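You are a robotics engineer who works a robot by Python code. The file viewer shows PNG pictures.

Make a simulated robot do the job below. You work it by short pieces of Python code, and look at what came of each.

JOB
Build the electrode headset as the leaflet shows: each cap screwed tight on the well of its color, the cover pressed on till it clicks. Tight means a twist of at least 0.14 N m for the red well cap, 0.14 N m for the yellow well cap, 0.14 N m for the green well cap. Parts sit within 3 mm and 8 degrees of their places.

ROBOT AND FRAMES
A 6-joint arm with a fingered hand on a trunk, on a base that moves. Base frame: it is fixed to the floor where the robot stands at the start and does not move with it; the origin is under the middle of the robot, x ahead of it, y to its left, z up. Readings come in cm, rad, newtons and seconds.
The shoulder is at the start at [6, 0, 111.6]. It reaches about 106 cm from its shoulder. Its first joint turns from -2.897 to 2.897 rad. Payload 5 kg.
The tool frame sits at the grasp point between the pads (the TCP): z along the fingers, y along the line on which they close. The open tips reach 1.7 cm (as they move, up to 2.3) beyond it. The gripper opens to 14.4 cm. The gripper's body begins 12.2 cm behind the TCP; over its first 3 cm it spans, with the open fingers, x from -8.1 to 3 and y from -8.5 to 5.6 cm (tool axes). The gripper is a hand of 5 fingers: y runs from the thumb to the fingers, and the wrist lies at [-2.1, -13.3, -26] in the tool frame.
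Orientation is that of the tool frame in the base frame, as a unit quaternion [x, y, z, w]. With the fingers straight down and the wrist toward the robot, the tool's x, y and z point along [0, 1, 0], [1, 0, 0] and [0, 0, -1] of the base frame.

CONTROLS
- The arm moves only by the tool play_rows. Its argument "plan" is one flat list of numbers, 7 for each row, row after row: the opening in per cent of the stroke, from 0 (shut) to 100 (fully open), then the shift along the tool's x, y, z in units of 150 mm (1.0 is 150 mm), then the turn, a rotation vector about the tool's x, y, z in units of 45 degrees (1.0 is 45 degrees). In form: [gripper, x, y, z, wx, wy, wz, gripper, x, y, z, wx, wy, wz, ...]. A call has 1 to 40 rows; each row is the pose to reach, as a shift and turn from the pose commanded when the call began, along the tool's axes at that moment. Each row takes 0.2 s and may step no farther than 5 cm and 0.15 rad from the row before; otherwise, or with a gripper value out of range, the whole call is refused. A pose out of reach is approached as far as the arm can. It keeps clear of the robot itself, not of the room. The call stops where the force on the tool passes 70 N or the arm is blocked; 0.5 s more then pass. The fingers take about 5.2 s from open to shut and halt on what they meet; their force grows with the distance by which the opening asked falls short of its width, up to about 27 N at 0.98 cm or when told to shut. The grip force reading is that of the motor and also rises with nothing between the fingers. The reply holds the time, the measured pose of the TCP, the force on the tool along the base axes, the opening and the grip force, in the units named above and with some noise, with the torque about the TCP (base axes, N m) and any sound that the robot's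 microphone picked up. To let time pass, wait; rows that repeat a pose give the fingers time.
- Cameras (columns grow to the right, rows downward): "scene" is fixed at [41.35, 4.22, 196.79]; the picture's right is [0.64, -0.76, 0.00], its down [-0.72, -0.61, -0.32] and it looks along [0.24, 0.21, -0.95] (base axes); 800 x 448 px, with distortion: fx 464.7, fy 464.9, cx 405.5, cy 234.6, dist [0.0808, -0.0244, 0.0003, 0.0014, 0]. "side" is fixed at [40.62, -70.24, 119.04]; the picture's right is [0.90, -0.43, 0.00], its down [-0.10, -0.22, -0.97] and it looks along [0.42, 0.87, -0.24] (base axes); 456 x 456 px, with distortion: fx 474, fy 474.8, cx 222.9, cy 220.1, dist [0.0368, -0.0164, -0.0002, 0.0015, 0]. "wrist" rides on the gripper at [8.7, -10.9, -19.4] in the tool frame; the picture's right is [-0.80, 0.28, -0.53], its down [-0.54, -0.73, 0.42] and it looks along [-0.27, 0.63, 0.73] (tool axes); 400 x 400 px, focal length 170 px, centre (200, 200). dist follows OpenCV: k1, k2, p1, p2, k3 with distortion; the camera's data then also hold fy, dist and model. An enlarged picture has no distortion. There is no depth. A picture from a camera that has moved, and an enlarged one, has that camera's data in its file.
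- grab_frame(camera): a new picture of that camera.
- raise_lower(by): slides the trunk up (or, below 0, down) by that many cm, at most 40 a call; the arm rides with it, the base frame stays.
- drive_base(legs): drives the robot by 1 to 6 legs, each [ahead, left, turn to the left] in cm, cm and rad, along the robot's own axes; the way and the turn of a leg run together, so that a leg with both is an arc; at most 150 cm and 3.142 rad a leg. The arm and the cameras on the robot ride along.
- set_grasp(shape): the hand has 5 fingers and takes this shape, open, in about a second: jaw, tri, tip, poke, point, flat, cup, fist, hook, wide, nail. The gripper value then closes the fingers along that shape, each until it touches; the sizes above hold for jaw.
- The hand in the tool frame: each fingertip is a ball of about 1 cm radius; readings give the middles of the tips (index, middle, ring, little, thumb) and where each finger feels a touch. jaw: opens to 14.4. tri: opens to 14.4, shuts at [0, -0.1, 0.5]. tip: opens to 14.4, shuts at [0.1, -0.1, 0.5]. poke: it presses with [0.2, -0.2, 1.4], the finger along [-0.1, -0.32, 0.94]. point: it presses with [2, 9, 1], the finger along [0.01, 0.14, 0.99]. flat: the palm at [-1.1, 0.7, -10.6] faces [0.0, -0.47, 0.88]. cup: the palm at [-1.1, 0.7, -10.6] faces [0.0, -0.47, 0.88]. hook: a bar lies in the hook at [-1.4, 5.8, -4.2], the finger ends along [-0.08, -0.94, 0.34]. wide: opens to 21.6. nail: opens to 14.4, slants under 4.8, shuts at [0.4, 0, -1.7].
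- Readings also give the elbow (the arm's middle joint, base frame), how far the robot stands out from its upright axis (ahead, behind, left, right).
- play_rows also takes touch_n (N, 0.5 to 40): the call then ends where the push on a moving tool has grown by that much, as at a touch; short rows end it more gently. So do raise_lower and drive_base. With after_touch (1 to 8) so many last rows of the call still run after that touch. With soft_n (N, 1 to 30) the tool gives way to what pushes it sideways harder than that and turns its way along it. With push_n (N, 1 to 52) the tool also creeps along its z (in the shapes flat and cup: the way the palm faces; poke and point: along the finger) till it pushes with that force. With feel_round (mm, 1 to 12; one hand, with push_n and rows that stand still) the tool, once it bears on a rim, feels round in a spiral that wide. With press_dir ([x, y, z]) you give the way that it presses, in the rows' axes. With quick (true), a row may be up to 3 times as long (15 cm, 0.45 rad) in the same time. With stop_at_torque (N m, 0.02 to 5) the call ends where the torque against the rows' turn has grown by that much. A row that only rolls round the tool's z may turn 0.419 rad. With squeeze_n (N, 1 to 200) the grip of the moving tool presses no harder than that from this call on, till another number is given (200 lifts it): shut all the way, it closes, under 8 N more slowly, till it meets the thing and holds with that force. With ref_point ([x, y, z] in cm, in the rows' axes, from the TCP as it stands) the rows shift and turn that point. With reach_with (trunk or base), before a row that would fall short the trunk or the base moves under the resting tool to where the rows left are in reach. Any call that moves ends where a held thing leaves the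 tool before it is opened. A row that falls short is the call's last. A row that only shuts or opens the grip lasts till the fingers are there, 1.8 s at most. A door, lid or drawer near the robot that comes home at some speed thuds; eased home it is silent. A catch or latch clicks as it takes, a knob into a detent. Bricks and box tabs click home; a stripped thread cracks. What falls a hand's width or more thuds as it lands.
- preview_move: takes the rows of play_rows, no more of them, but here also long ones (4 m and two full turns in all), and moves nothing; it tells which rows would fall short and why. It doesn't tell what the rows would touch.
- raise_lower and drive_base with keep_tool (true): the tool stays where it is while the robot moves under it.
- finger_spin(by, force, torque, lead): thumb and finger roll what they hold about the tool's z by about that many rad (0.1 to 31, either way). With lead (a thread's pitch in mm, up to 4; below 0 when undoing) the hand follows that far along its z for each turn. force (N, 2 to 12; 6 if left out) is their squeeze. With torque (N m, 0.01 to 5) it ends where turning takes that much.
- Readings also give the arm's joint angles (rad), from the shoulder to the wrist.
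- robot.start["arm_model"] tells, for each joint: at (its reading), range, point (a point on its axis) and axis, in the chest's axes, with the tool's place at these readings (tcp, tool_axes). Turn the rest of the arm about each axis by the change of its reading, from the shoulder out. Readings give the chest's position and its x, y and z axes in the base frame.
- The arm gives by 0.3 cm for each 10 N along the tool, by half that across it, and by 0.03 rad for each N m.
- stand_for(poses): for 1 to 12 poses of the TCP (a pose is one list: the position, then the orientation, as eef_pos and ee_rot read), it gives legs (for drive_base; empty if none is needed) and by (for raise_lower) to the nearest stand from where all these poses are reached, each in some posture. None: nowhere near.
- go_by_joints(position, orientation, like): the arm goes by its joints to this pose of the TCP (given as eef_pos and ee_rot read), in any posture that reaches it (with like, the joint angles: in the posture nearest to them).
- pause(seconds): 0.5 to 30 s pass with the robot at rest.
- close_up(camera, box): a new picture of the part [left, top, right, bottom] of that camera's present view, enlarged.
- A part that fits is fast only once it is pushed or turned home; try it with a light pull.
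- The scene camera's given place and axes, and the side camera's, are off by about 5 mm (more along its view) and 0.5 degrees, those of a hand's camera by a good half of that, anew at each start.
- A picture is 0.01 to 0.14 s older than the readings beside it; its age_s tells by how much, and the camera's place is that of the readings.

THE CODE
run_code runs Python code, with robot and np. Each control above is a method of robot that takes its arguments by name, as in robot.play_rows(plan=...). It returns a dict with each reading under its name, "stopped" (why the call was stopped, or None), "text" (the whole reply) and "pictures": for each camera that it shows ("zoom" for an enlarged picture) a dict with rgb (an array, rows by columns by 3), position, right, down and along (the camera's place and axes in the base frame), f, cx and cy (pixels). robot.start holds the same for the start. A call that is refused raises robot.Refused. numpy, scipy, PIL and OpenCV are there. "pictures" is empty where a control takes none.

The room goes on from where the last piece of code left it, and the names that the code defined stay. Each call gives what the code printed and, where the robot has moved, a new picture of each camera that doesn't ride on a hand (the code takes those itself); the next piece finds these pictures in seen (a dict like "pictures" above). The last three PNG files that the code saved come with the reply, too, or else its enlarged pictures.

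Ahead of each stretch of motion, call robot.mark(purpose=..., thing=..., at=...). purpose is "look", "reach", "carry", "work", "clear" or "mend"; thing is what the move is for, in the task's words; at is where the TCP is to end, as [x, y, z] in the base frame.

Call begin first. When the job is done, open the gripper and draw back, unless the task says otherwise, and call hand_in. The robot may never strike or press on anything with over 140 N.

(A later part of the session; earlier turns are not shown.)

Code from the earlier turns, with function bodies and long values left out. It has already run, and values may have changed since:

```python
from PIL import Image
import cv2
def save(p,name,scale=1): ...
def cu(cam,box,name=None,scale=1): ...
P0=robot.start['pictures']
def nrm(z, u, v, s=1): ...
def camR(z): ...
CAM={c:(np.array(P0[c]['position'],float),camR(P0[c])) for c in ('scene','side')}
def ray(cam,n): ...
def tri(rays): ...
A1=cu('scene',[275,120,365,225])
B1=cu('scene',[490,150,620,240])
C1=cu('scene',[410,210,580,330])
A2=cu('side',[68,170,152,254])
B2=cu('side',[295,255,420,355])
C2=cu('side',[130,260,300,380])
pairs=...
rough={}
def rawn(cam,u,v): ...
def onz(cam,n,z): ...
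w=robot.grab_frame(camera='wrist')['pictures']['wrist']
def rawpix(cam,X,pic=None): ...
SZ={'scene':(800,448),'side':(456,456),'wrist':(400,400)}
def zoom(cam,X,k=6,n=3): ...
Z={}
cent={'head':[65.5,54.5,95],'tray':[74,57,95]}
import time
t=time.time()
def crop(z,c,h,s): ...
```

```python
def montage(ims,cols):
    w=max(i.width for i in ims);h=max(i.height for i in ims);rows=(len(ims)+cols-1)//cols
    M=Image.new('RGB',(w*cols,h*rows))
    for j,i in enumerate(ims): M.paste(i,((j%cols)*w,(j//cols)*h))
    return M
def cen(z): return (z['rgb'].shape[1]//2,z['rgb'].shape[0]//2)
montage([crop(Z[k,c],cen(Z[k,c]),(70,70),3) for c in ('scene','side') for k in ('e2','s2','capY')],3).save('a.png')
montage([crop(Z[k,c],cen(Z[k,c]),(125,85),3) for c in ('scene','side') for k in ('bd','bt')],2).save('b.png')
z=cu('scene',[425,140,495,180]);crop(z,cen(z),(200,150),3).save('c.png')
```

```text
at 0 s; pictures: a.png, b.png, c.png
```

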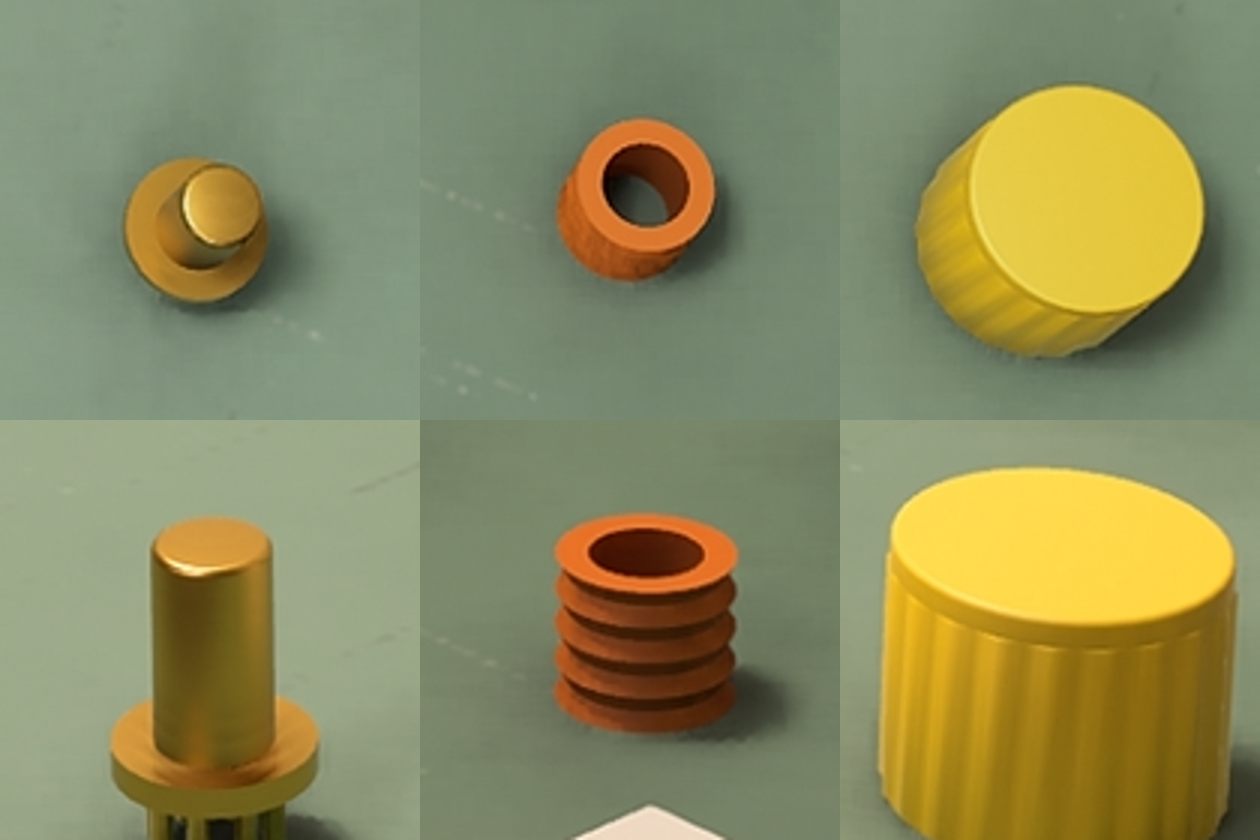

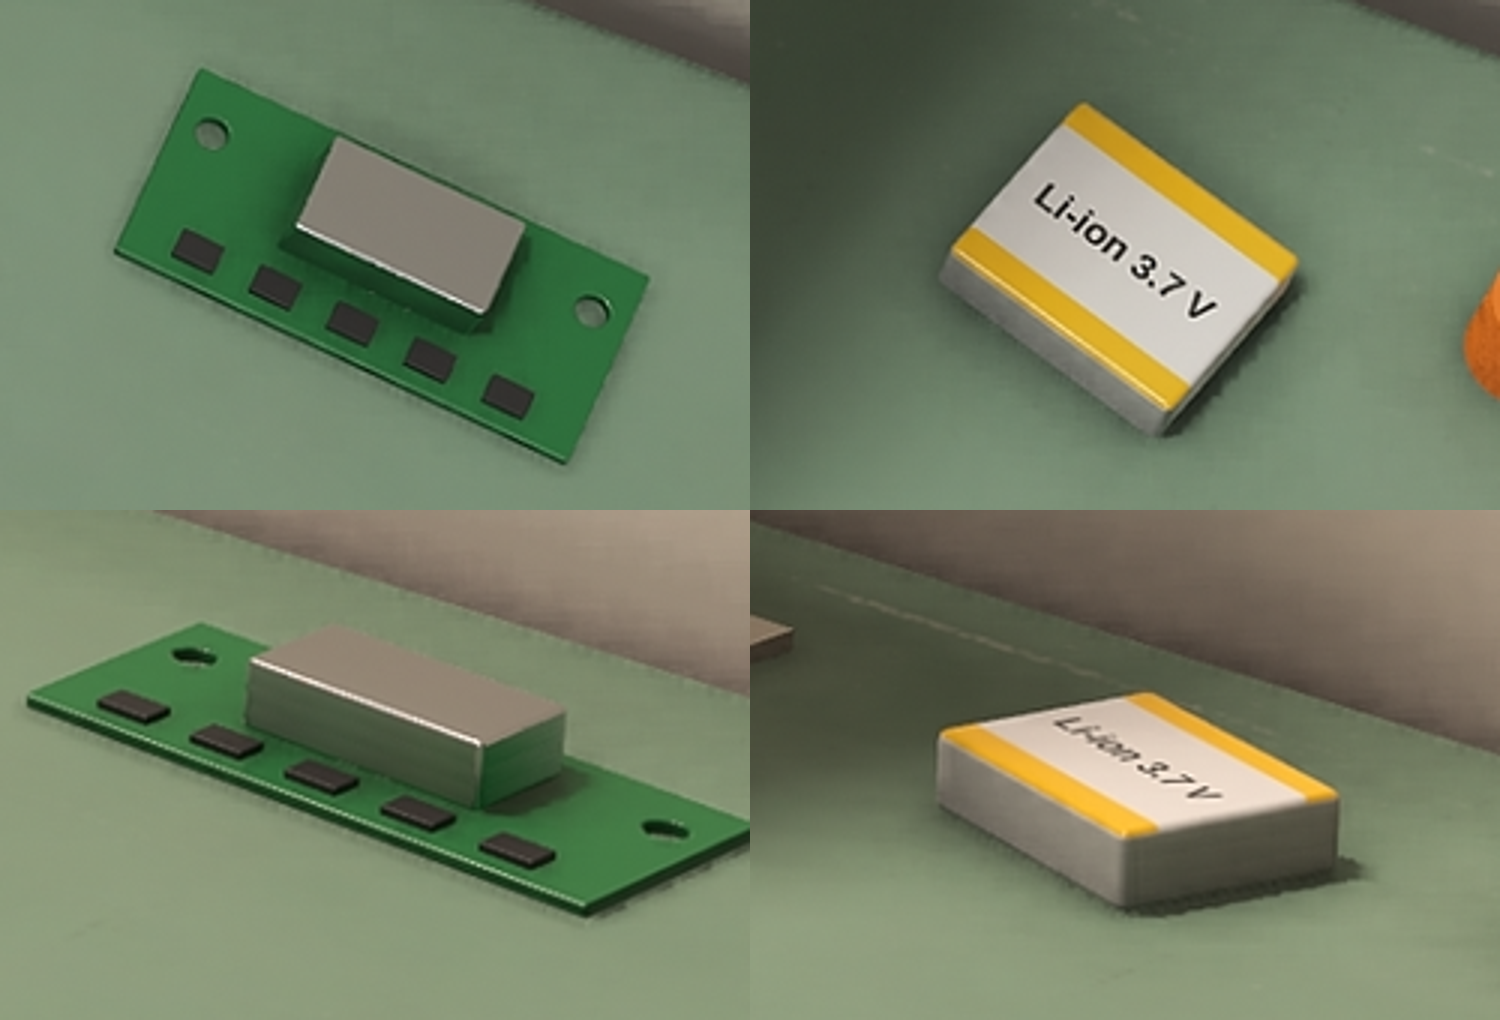

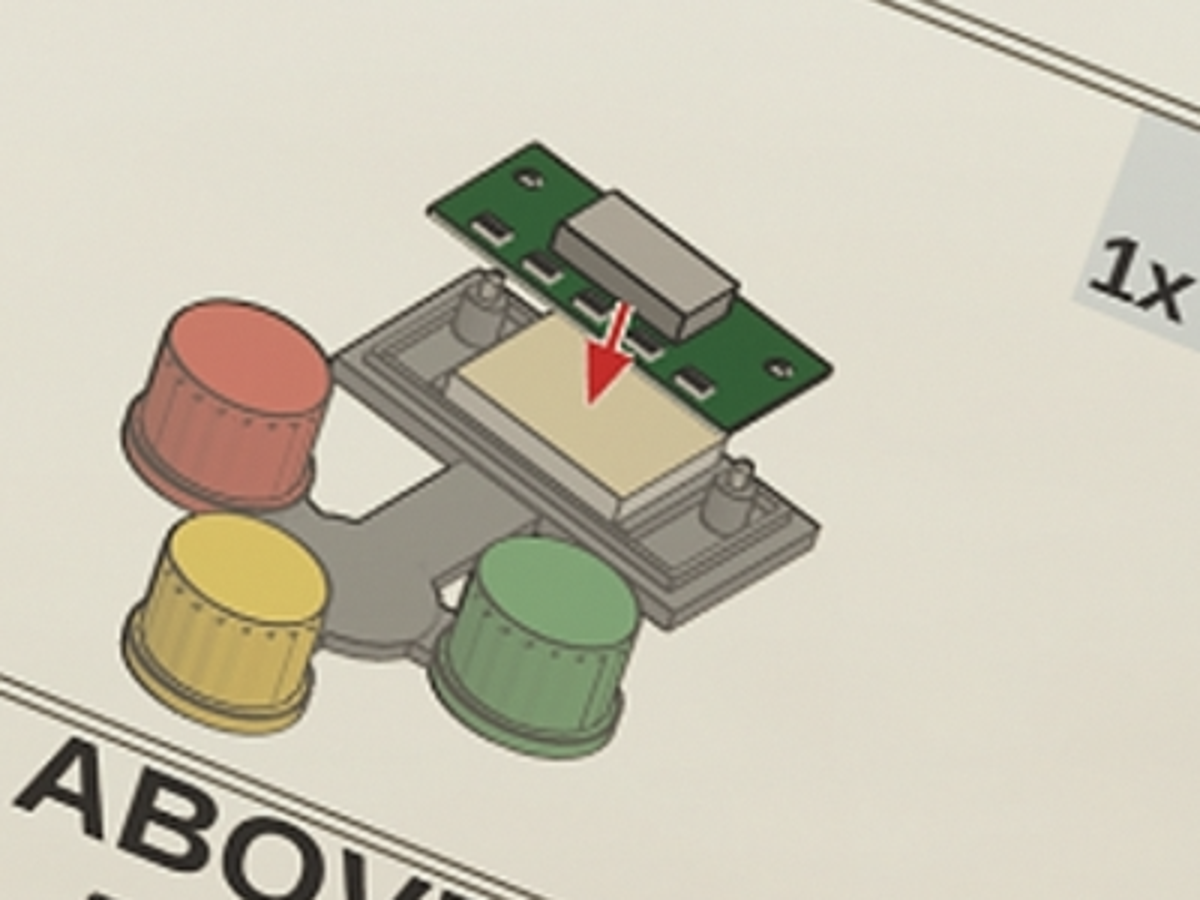

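```python
lib=r'''
import numpy as np, cv2
from PIL import Image, ImageDraw
from scipy.spatial.transform import Rotation as Rot
from scipy.optimize import least_squares
from scipy.ndimage import map_coordinates, gaussian_filter
def m_edges(sol,c,N=48):
    P=[];T=[]
    for s in sol:
        if s[0]=='cyl':
            _,ri,ro,z0,z1,x,y,fl=s
            a=np.arange(N)*2*np.pi/N;ca,sa=np.cos(a),np.sin(a)
            for r,z,k in ((ro,z1,'T'),(ro,z0,'B'),(ri,z1,'t'),(ri,z0,'b')):
                if k in fl:
                    P.append(np.c_[x+r*ca,y+r*sa,np.full(N,z)]);T.append(np.c_[-sa,ca,0*a])
            if 'S' in fl:
                th=np.arctan2(c[1]-y,c[0]-x);d=np.hypot(c[0]-x,c[1]-y);al=np.arccos(min(1,ro/d));t=np.linspace(.15,.85,12)
                for sg in (1,-1):
                    P.append(np.c_[0*t+x+ro*np.cos(th+sg*al),0*t+y+ro*np.sin(th+sg*al),z0+(z1-z0)*t]);T.append(np.tile([0,0,1.],(12,1)))
        elif s[0]=='box':
            _,x0,x1,y0,y1,z0,z1,fl=s
            q=[(x0,y0),(x1,y0),(x1,y1),(x0,y1)]
            def seg(a,b,n):
                a=np.array(a,float);b=np.array(b,float);t=np.linspace(.08,.92,n)[:,None];P.append(a+(b-a)*t);T.append(np.tile((b-a)/np.linalg.norm(b-a),(n,1)))
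            for i in range(4):
                if 'T' in fl: seg((*q[i],z1),(*q[(i+1)%4],z1),20)
                if 'B' in fl: seg((*q[i],z0),(*q[(i+1)%4],z0),20)
                if 'S' in fl: seg((*q[i],z0),(*q[i],z1),8)
    return np.vstack(P),np.vstack(T)
def m_inside(sol,X,e=0.004):
    m=np.zeros(X.shape[:-1],bool)
    for s in sol:
        if 'N' in s[-1]: continue
        if s[0]=='cyl':
            _,ri,ro,z0,z1,x,y,fl=s;r=np.hypot(X[...,0]-x,X[...,1]-y)
            m|=(r<ro-e)&(r>(ri+e if ri>0 else -1))&(X[...,2]>z0+e)&(X[...,2]<z1-e)
        else:
            _,x0,x1,y0,y1,z0,z1,fl=s
            m|=(X[...,0]>x0+e)&(X[...,0]<x1-e)&(X[...,1]>y0+e)&(X[...,1]<y1-e)&(X[...,2]>z0+e)&(X[...,2]<z1-e)
    return m
_ts=np.r_[np.arange(0.03,1,0.03),np.arange(1,9,0.1)]
def m_vis(sol,P,c):
    d=c-P;d/=np.linalg.norm(d,axis=1)[:,None]
    return ~m_inside(sol,P[:,None]+d[:,None]*_ts[None,:,None]).any(1)
def proj(z,cam,X):
    q=(np.atleast_2d(X)-cam[0])@cam[1]
    return np.c_[z['cx']-0.5+z['f']*q[:,0]/q[:,2],z['cy']-0.5+z['f']*q[:,1]/q[:,2]]
def m_proj(z,cam,sol,pose,full=False):
    c=pose[1].T@(cam[0]-pose[0]);P,T=m_edges(sol,c);W=P@pose[1].T+pose[0];uv=proj(z,cam,W)
    if not full: return uv
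    t=proj(z,cam,W+0.01*T@pose[1].T)-uv;t/=np.linalg.norm(t,axis=1)[:,None]+1e-12
    return uv,np.c_[-t[:,1],t[:,0]],m_vis(sol,P,c),W
def m_find(z,cam,sol,pose,w=4,thr=4,occ=None):
    uv,n,vis,W=m_proj(z,cam,sol,pose,True)
    if occ is not None: vis=vis&~occ(W,cam[0])
    if '_f' not in z: z['_f']=gaussian_filter(z['rgb'].astype(float),(z.get('sig',0.7),z.get('sig',0.7),0))
    I=z['_f'];s=np.arange(-w-1,w+1.01,0.25);pts=uv[:,None]+n[:,None]*s[None,:,None]
    pr=np.stack([map_coordinates(I[...,k],[pts[...,1],pts[...,0]],order=3 ,mode='nearest') for k in range(I.shape[2])],-1)
    g=np.linalg.norm(np.gradient(pr,0.25,axis=1),axis=2)
    pk=np.zeros_like(g,bool);pk[:,1:-1]=(g[:,1:-1]>=g[:,2:])&(g[:,1:-1]>=g[:,:-2])
    sc=g*pk*np.exp(-0.5*(s/w)**2*1.5)[None];i=np.clip(sc.argmax(1),1,len(s)-2);j=np.arange(len(uv))
    a,b,c=g[j,i-1],g[j,i],g[j,i+1];off=s[i]+0.25*np.clip(0.5*(a-c)/(a-2*b+c-1e-9),-1,1)
    H,Wd=I.shape[:2]
    ok=vis&(sc.max(1)>0)&(b>thr)&(uv[:,0]>3)&(uv[:,0]<Wd-4)&(uv[:,1]>3)&(uv[:,1]<H-4)
    if 'mask' in z:
        ok&=z['mask'][np.clip(uv[:,1].round().astype(int),0,H-1),np.clip(uv[:,0].round().astype(int),0,Wd-1)]
    return dict(ok=ok,q=(uv+n*off[:,None])[ok],n=n[ok],g=b[ok])
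def m_res(z,cam,sol,pose,F):
    return ((m_proj(z,cam,sol,pose)[F['ok']]-F['q'])*F['n']).sum(1)
def m_draw(z,cam,items,s=4,pad=12,size=None,occ=None):
    L=[]
    for sol,pose in items:
        uv,n,vis,W=m_proj(z,cam,sol,pose,True)
        if occ is not None: vis=vis&~occ(W,cam[0])
        L.append(uv[vis] if vis.any() else uv[:1])
    A=np.vstack(L);l,t=np.floor(A.min(0)-pad).astype(int);r,b=np.ceil(A.max(0)+pad).astype(int)
    if size: s=size/max(r-l,b-t)
    im=Image.fromarray(z['rgb']).crop((l,t,r,b)).resize((int((r-l)*s),int((b-t)*s)),Image.BICUBIC);d=ImageDraw.Draw(im)
    sx,sy=im.width/(r-l),im.height/(b-t)
    for uv,col in zip(L,[(0,255,255),(255,0,255),(0,0,255),(255,255,255)]*3):
        for u,v in uv:
            x,y=(u-l+.5)*sx-.5,(v-t+.5)*sy-.5;d.ellipse([x-1,y-1,x+1,y+1],fill=col)
    return im
def Rz(a): return Rot.from_rotvec([0,0,a]).as_matrix()
'''
open('mlib.py','w').write(lib);exec(lib)
# origin of each loose part: bottom centre; well: top centre of neck; tray: centre, top of rim
def M_e(d): rs,rf,h,f0,f1=d; return [('cyl',0,rs,f1,h,0,0,'TS'),('cyl',0,rf,f0,f1,0,0,'TB')]
def M_s(d): ri,ro,h=d; return [('cyl',ri,ro,0,h,0,0,'TtB')]
def M_c(d): rt,ro,h=d; return [('cyl',0,rt,h-.3,h,0,0,'T'),('cyl',0,ro,0,h-.3,0,0,'BS')]
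def M_w(d): ri,ro,hn,rf,hf,rh,hl=d; return [('cyl',ri,ro,-hn,0,0,0,'TtS'),('cyl',rh,rf,-hn-hf,-hn,0,0,'TB'),('cyl',rh,ri+.05,-hn-hf,-hl,0,0,'tb')]
def M_b(d): a,b,h=d; return [('box',-a/2,a/2,-b/2,b/2,0,h,'TBS')]
def M_bd(d):
    a,b,h,cx,ca,cb,ch,hx,hy,hr=d
    return [('box',-a/2,a/2,-b/2,b/2,0,h,'T'),('box',cx-ca/2,cx+ca/2,-cb/2,cb/2,h,ch,'TS'),('cyl',0,hr,0,h,hx,hy,'TN'),('cyl',0,hr,0,h,hx,-hy,'TN')]
def M_rk(d):
    a,b,h,hy,hr=d
    return [('box',-a/2,a/2,-b/2,b/2,0,h,'T')]+[('cyl',0,hr,0,h,0,y,'TN') for y in (-hy,0,hy)]
def M_t(d):
    a,b,hr,pa,pb,ph,px,py,pr,pz,nr,nz,ia,ib=d
    return [('box',-a/2,a/2,-b/2,b/2,-hr,0,'TN'),('box',-pa/2,pa/2,-pb/2,pb/2,-hr-ph,-hr,'TB'),('box',-ia/2,ia/2,-ib/2,ib/2,-hr,0,'TN')]+[('cyl',0,pr,0,pz,px,y,'TS') for y in (py,-py)]+[('cyl',0,nr,pz,nz,px,y,'S') for y in (py,-py)]
MF=dict(e=M_e,s=M_s,c=M_c,w=M_w,cov=M_b,bt=M_b,bd=M_bd,rk=M_rk,t=M_t)
DIM=dict(e=[.6,1.03,3.3,.9,1.15],s=[.64,1.0,1.7],c=[1.72,1.75,2.8],w=[1.1,1.38,1.0,2.0,.6,.8,.8],cov=[4.5,8.35,2.6],bt=[3.6,4.4,1.1],bd=[3.5,7.6,.16,.5,1.7,3.2,1.0,.9,3.2,.27],rk=[3.6,16.9,1.3,6.0,.8],t=[3.9,7.7,.3,4.9,8.7,.5,.9,3.2,.45,.8,.2,1.4,3.65,4.5])
TZ=75.65;TY=np.radians(16.5)
OBJ={}
for k in ('e1','e2','e3'): OBJ[k]=['e',rough[k][0],rough[k][1],0,k]
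for k in ('s1','s2','s3'): OBJ[k]=['s',rough[k][0],rough[k][1],0,k]
for k in ('capR','capY','capG'): OBJ[k]=['c',rough[k][0],rough[k][1],0,k]
for k in ('wR','wY','wG'): OBJ[k]=['w',rough[k][0],rough[k][1],0,'head']
for k in ('cov','bd','bt','rk'):
    d=rough[k+'1']-rough[k+'2']+rough[k+'4']-rough[k+'3'];OBJ[k]=[k,cent[k][0],cent[k][1],np.arctan2(d[1],d[0])-np.pi/2,k]
pm=(rough['pinL']+rough['pinR'])/2-0.9*np.array([np.cos(TY),np.sin(TY),0]);OBJ['tray']=['t',pm[0],pm[1],TY,'tray']
ZL=dict(table=75.65,w=95.48,t=94.85)
def opose(k):
    o=OBJ[k];return np.array([o[1],o[2],ZL.get(o[0],ZL['table'])]),Rz(o[3])
def osol(k): return MF[OBJ[k][0]](DIM[OBJ[k][0]])
def show(keys,name,size=400):
    montage([m_draw(Z[OBJ[k][4],c],CAM[c],[(osol(k),opose(k))],size=size) for c in ('scene','side') for k in keys],len(keys)).save(name)
show(['e2','s2','capY','wG'],'a.png');show(['cov','bd','tray'],'b.png',520)
```

```text
at 0 s; pictures: a.png, b.png
```

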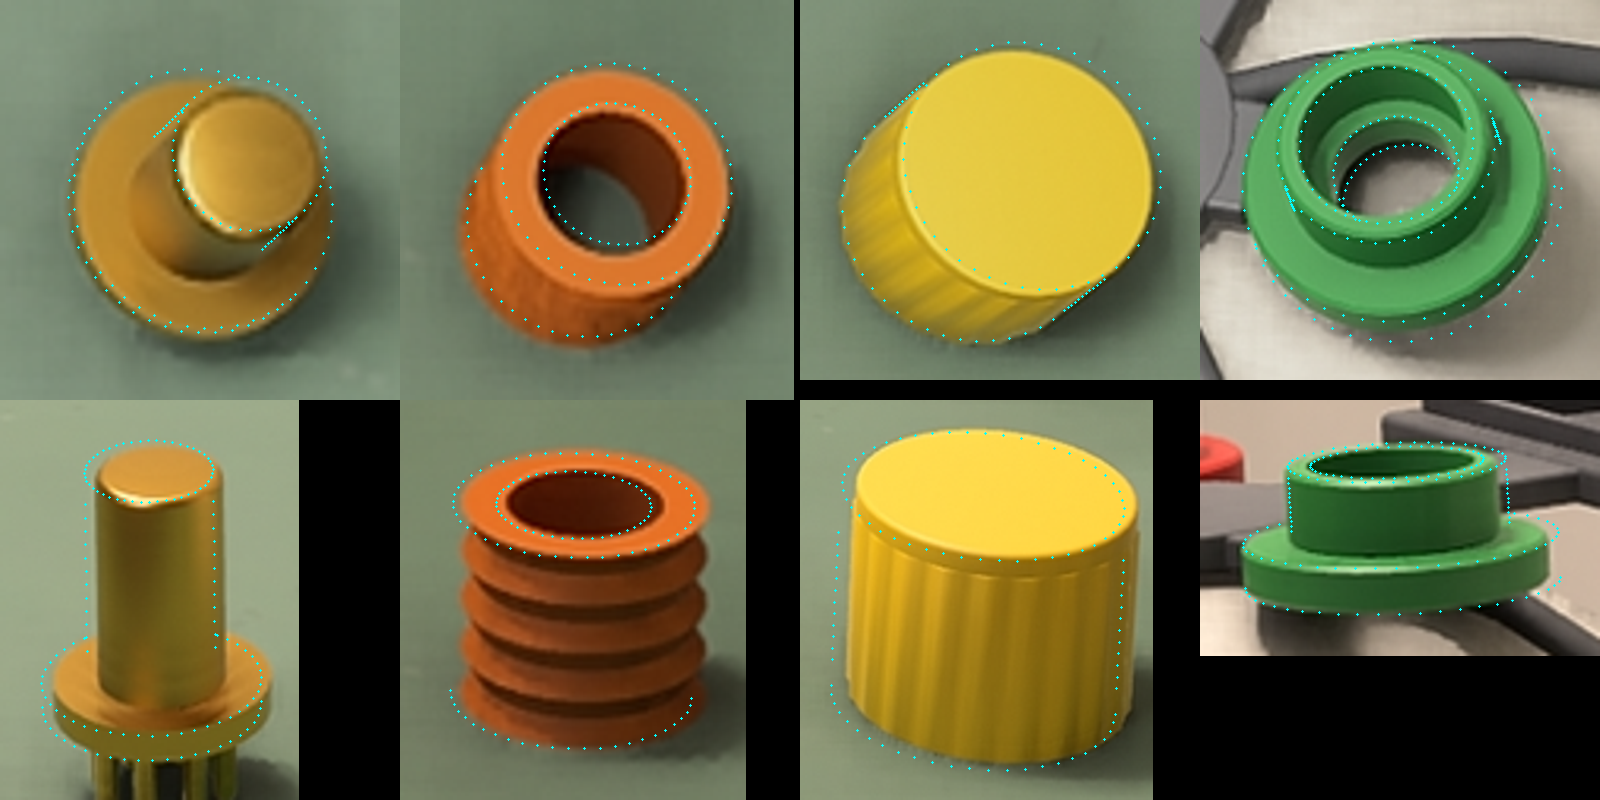

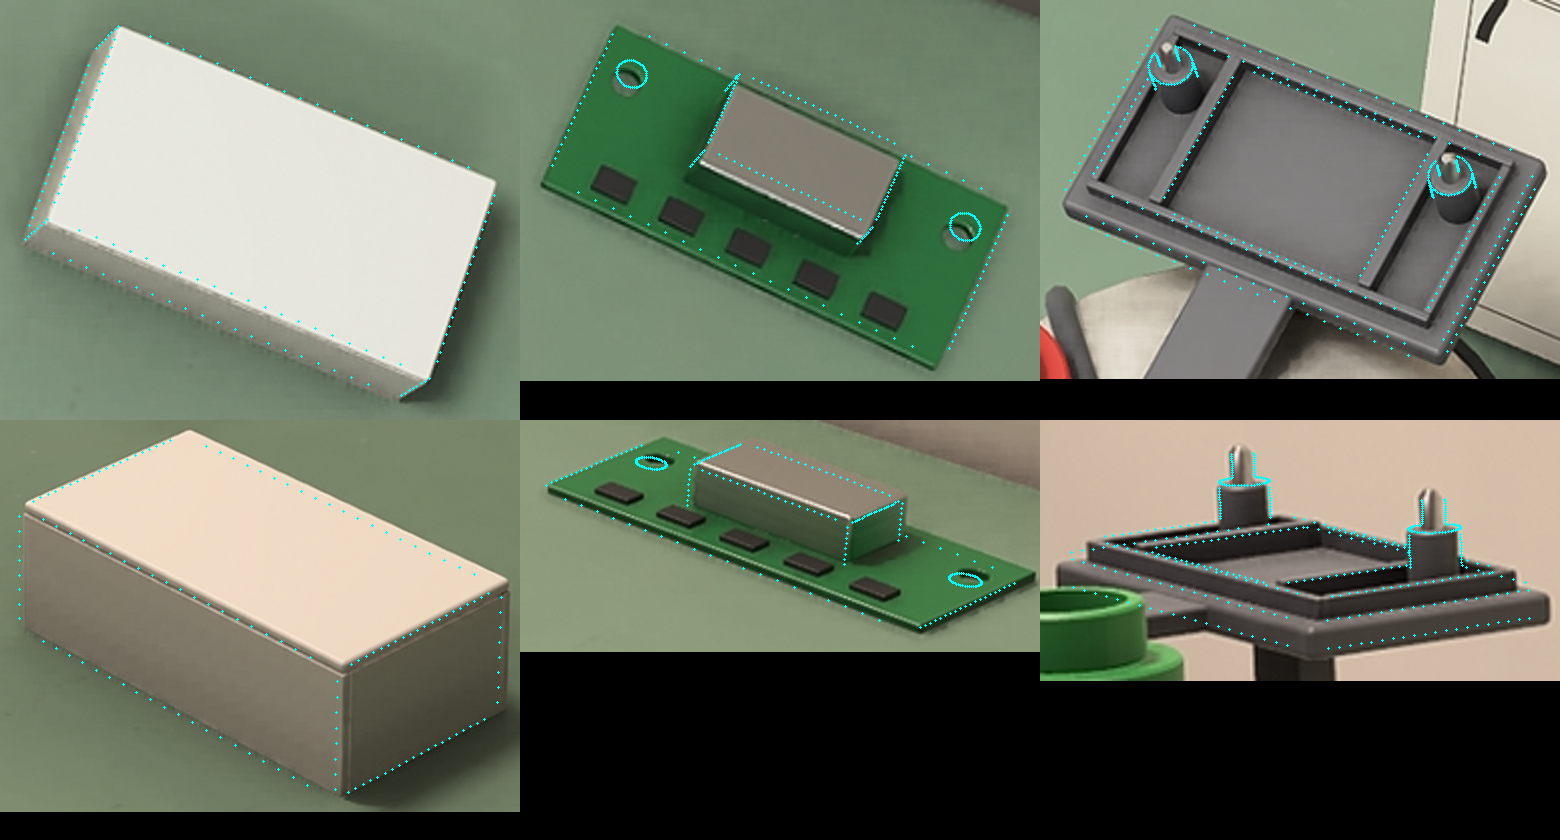

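```python
CAM0={c:(CAM[c][0].copy(),CAM[c][1].copy()) for c in CAM}
PAR={'c_scene':np.zeros(6),'c_side':np.zeros(6),'c_wrist':np.zeros(6)}
DIM['t']=[3.95,7.8,.3,4.9,8.8,.5,.85,3.2,.45,.8,.2,1.4,3.7,4.6];ZL['t']=94.8
DIM['w']=[1.08,1.35,.9,1.95,.55,.8,.8];DIM['bd'][3]=0.42;DIM['cov'][2]=2.55
for k in OBJ: PAR['o_'+k]=np.array(OBJ[k][1:4],float)
for k in DIM: PAR['d_'+k]=np.array(DIM[k],float)
for k in ZL: PAR['z_'+k]=np.array([ZL[k]])
PRI={k:(v.copy(),np.full(len(v),{'o':3.,'d':.15,'z':3.}.get(k[0],1))) for k,v in PAR.items()}
for c in ('scene','side'): PRI['c_'+c]=(np.zeros(6),np.array([.35,.35,.7,.006,.006,.006]))
PRI['c_wrist']=(np.zeros(6),np.array([.2,.2,.35,.004,.004,.004]))
def getcam(z,P=None):
    P=P or PAR;c=z['cam'];d=P['c_'+c]
    p,R=CAM0[c] if c!='wrist' else (np.array(z['position'],float),camR(z))
    if 'id' in z and 'v_'+z['id'] in P: d=d+P['v_'+z['id']]
    return p+R@d[:3],R@Rot.from_rotvec(d[3:]).as_matrix()
def zkey(k): return 'z_'+(OBJ[k][0] if OBJ[k][0] in ZL else 'table')
def opose(k,P=None):
    P=P or PAR;o=P['o_'+k];return np.array([o[0],o[1],P[zkey(k)][0]]),Rz(o[2] if OBJ[k][0] not in 'escw' else 0)
def osol(k,P=None): P=P or PAR;return MF[OBJ[k][0]](P['d_'+OBJ[k][0]])
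VIEWS=[[Z[OBJ[k][4],c],k,None,1.0] for k in OBJ for c in ('scene','side')]
EXTRA=[]
def BA(ws,refind=None,sig=1.0,fixed=()):
    keys=[k for k in PAR if not any(k.startswith(f) for f in fixed)];idx={};n=0
    for k in keys: idx[k]=np.arange(n,n+len(PAR[k]));n+=len(PAR[k])
    for w in ws:
        for V in VIEWS:
            if V[2] is None or refind is None or any(V is u for u in refind): V[2]=m_find(V[0],getcam(V[0]),osol(V[1]),opose(V[1]),w*V[0].get('ws',1),thr=V[0].get('thr',4))
        for it in range(2):
            H=np.zeros((n,n));g=np.zeros(n)
            terms=[]
            for z,k,F,wt in VIEWS:
                if F['ok'].sum()<5: continue
                terms.append(((lambda z=z,k=k,F=F:m_res(z,getcam(z),osol(k),opose(k),F)),['c_'+z['cam'],'o_'+k,'d_'+OBJ[k][0],zkey(k)]+(['v_'+z['id']] if 'id' in z else []),wt*min(1,30/F['ok'].sum()),True))
            for f,ks in EXTRA: terms.append((f,ks,1,False))
            for f,ks,wt,rob in terms:
                ks=[q for q in ks if q in idx];r=f();J=[]
                if not ks: continue
                for q in ks:
                    for i in range(len(PAR[q])):
                        PAR[q][i]+=1e-5;J.append((f()-r)/1e-5);PAR[q][i]-=1e-5
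                J=np.array(J).T;W=wt/(1+(r/max(.5,w/4))**2)/0.5**2 if rob else np.ones(len(r));ii=np.concatenate([idx[q] for q in ks])
                H[np.ix_(ii,ii)]+=J.T@(J*W[:,None]);g[ii]+=J.T@(W*r)
            for k in keys:
                m,s=PRI[k];H[idx[k],idx[k]]+=1/s**2;g[idx[k]]+=(PAR[k]-m)/s**2
            d=-np.linalg.solve(H,g)
            for k in keys: PAR[k]+=d[idx[k]]
    for c in CAM: CAM[c]=getcam({'cam':c})
    C=np.linalg.inv(H);return {k:np.sqrt(np.diag(C)[idx[k]]) for k in keys}
t=time.time();BA([4,3],fixed=('d_',));SD=BA([3,2,2,1.5,1.5]);print(time.time()-t)
for k in PAR: print(k,PAR[k],SD[k] if k[0] in 'cz' else '')
print([(V[1],V[0]['cam'],round(float(np.median(np.abs(m_res(V[0],getcam(V[0]),osol(V[1]),opose(V[1]),V[2])))),2)) for V in VIEWS])
show(['e2','s2','capY','wG'],'a.png');show(['cov','bd','tray'],'b.png',520);show(['e1','s3','bt','wR'],'c.png')
```

```text
5.0861241817474365
c_scene [ 0.114 -0.14  -0.511 -0.002 -0.001 -0.001] [0.267 0.285 0.434 0.001 0.001 0.003]
c_side [-0.098  0.182  0.272  0.006 -0.001  0.003] [0.277 0.311 0.419 0.    0.003 0.001]
c_wrist [0. 0. 0. 0. 0. 0.] [0.2   0.2   0.35  0.004 0.004 0.004]
o_e1 [64.013 14.225  0.   ] 
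o_e2 [69.769  0.007  0.   ] 
o_e3 [106.944   7.003   0.   ] 
o_s1 [72.519 38.642  0.   ] 
o_s2 [83.44   7.219  0.   ] 
o_s3 [111.125  13.018   0.   ] 
o_capR [99.242  2.088  0.   ] 
o_capY [90.394 -5.939  0.   ] 
o_capG [90.995 10.478  0.   ] 
o_wR [65.557 58.571  0.   ] 
o_wY [61.439 53.215  0.   ] 
o_wG [67.812 50.943  0.   ] 
o_cov [78.617 -4.5    0.291] 
o_bd [114.336  -0.162   0.205] 
o_bt [107.758  18.807  -0.014] 
o_rk [79.373 22.199  0.287] 
o_tray [73.261 56.702  0.286] 
d_e [0.584 1.01  3.22  0.865 1.169] 
d_s [0.644 1.017 1.671] 
d_c [1.696 1.722 2.723] 
d_w [1.061 1.344 1.051 1.935 0.508 0.795 0.962] 
d_cov [4.545 8.331 2.623] 
d_bt [3.493 4.334 1.065] 
d_bd [3.638 7.554 0.169 0.356 1.767 3.164 1.022 0.839 3.176 0.252] 
d_rk [ 3.576 16.895  1.343  5.965  0.844] 
d_t [3.906 7.83  0.244 4.832 8.811 0.606 0.881 3.185 0.433 0.784 0.196 1.4   3.895 4.556] 
z_table [76.288] [0.371]
z_w [96.125] [0.338]
z_t [95.522] [0.339]
[('e1', 'scene', 0.3), ('e1', 'side', 0.15), ('e2', 'scene', 0.29), ('e2', 'side', 0.19), ('e3', 'scene', 0.21), ('e3', 'side', 0.18), ('s1', 'scene', 0.04), ('s1', 'side', 0.12), ('s2', 'scene', 0.07), ('s2', 'side', 0.1), ('s3', 'scene', 0.08), ('s3', 'side', 0.12), ('capR', 'scene', 0.16), ('capR', 'side', 0.24), ('capY', 'scene', 0.2), ('capY', 'side', 0.28), ('capG', 'scene', 0.25), ('capG', 'side', 0.18), ('wR', 'scene', 0.14), ('wR', 'side', 0.32), ('wY', 'scene', 0.15), ('wY', 'side', 0.26), ('wG', 'scene', 0.14), ('wG', 'side', 0.32), ('cov', 'scene', 0.09), ('cov', 'side', 0.14), ('bd', 'scene', 0.2), ('bd', 'side', 0.22), ('bt', 'scene', 0.13), ('bt', 'side', 0.56), ('rk', 'scene', 0.08), ('rk', 'side', 0.12), ('tray', 'scene', 0.31), ('tray', 'side', 0.3)]
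at 0 s; pictures: a.png, b.png, c.png
```

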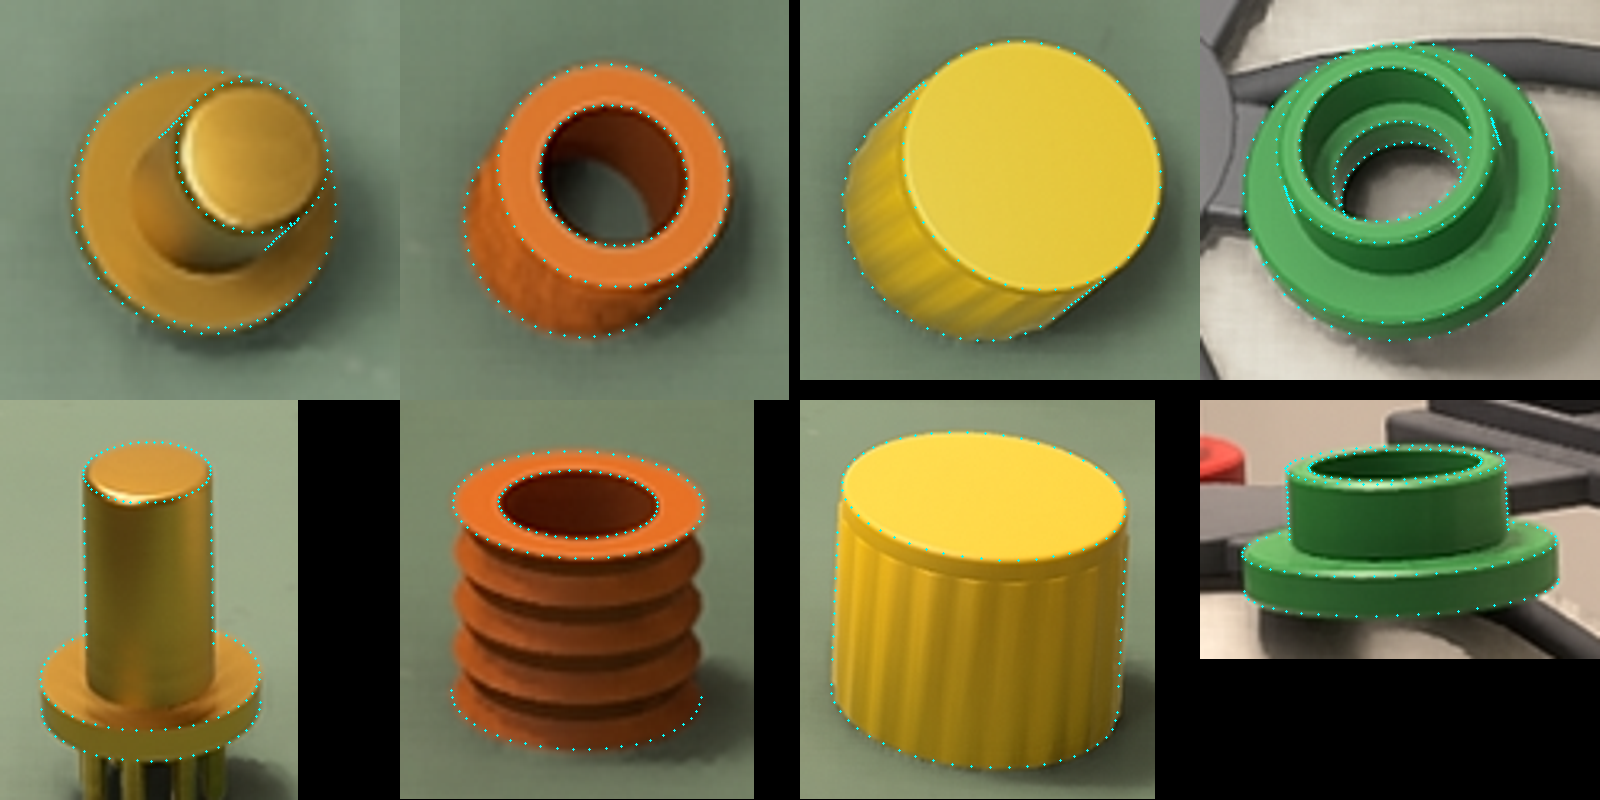

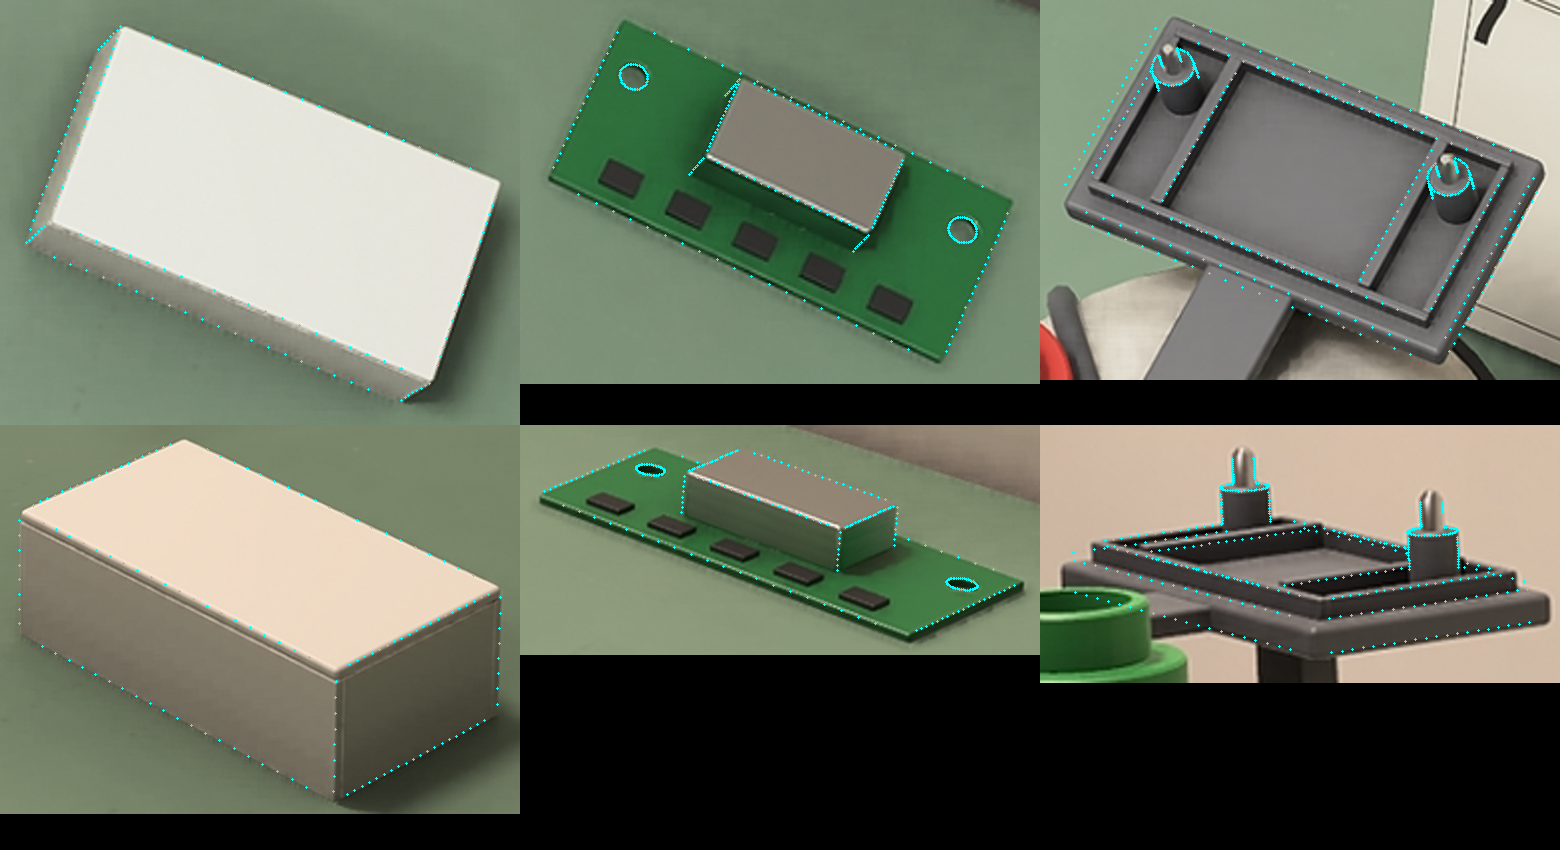

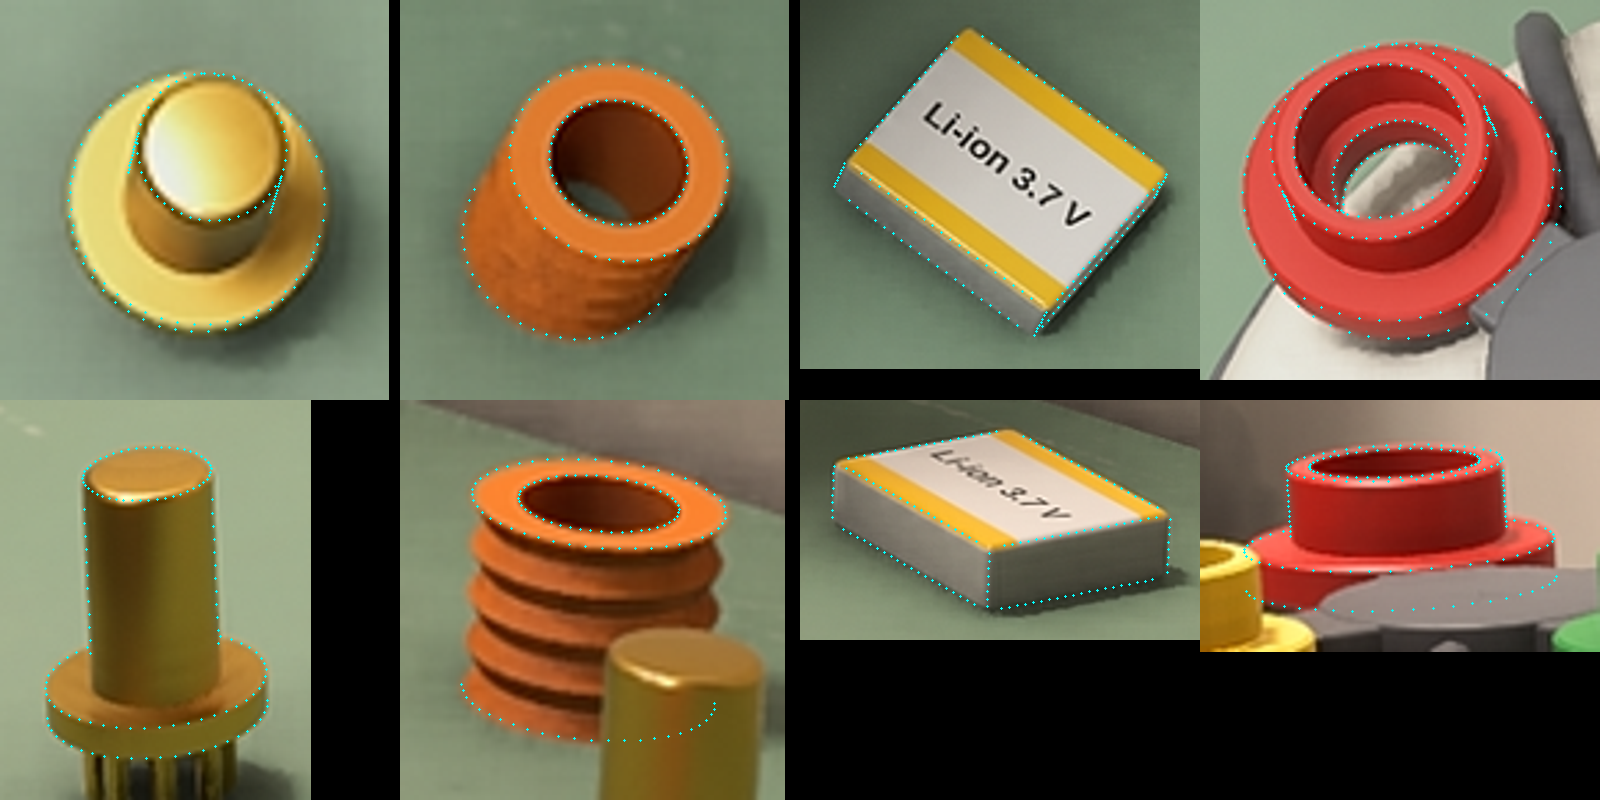

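```python
def addwrist(id,keys,n=2,first=False):
    zs=[]
    for k in keys:
        z=zoom('wrist',opose(k)[0]+[0,0,1 if zkey(k)=='z_table' else 0],n=n);z['id']=id;z['thr']=2.0;z['sig']=1.0;zs.append(z)
    for key in ('position','right','down','along'):
        m=np.mean([z[key] for z in zs],0)
        for z in zs: z[key]=m
    PAR['v_'+id]=np.zeros(6);PRI['v_'+id]=(np.zeros(6),np.array([.03]*3+[.001]*3))
    return [[z,k,None,0.5] for z,k in zip(zs,keys)]
def showv(Vs,name,size=380,cols=4): montage([m_draw(V[0],getcam(V[0]),[(osol(V[1]),opose(V[1]))],size=size) for V in Vs],min(cols,len(Vs))).save(name)
W0=addwrist('w0',['e1','e2','s1','s2','capG','capY','cov','rk']);showv(W0,'a.png')
for i in range(3):
    r=robot.grab_frame(camera='wrist');print(r.keys(),r['pictures']['wrist']['position'],r['pictures']['wrist']['along']*10)
AM=robot.start['arm_model']
def toolR(yaw): return Rz(yaw)@np.array([[0,1,0],[1,0,0],[0,0,-1.]])
def pq(p,yaw): return list(map(float,p))+list(map(float,Rot.from_matrix(toolR(yaw)).as_quat()))
ps=[pq(opose(k)[0]+[0,0,1.5],TY) for k in ['e1','e2','e3','s1','s3','bd','bt','wR','wY','tray','cov']]
print(robot.stand_for(poses=ps))
```

```text
dict_keys(['stopped', 'text', 'taken', 'pictures']) [ 37.56  -4.17 137.52] [ 6.281 -2.652 -7.316]
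dict_keys(['stopped', 'text', 'taken', 'pictures']) [ 37.56  -4.17 137.52] [ 6.281 -2.652 -7.316]
dict_keys(['stopped', 'text', 'taken', 'pictures']) [ 37.56  -4.17 137.52] [ 6.281 -2.652 -7.316]
{'stopped': None, 'text': 'legs: None\nby: None', 'legs': None, 'by': None, 'pictures': {}}
at 0 s; pictures: scene, side, a.png
```

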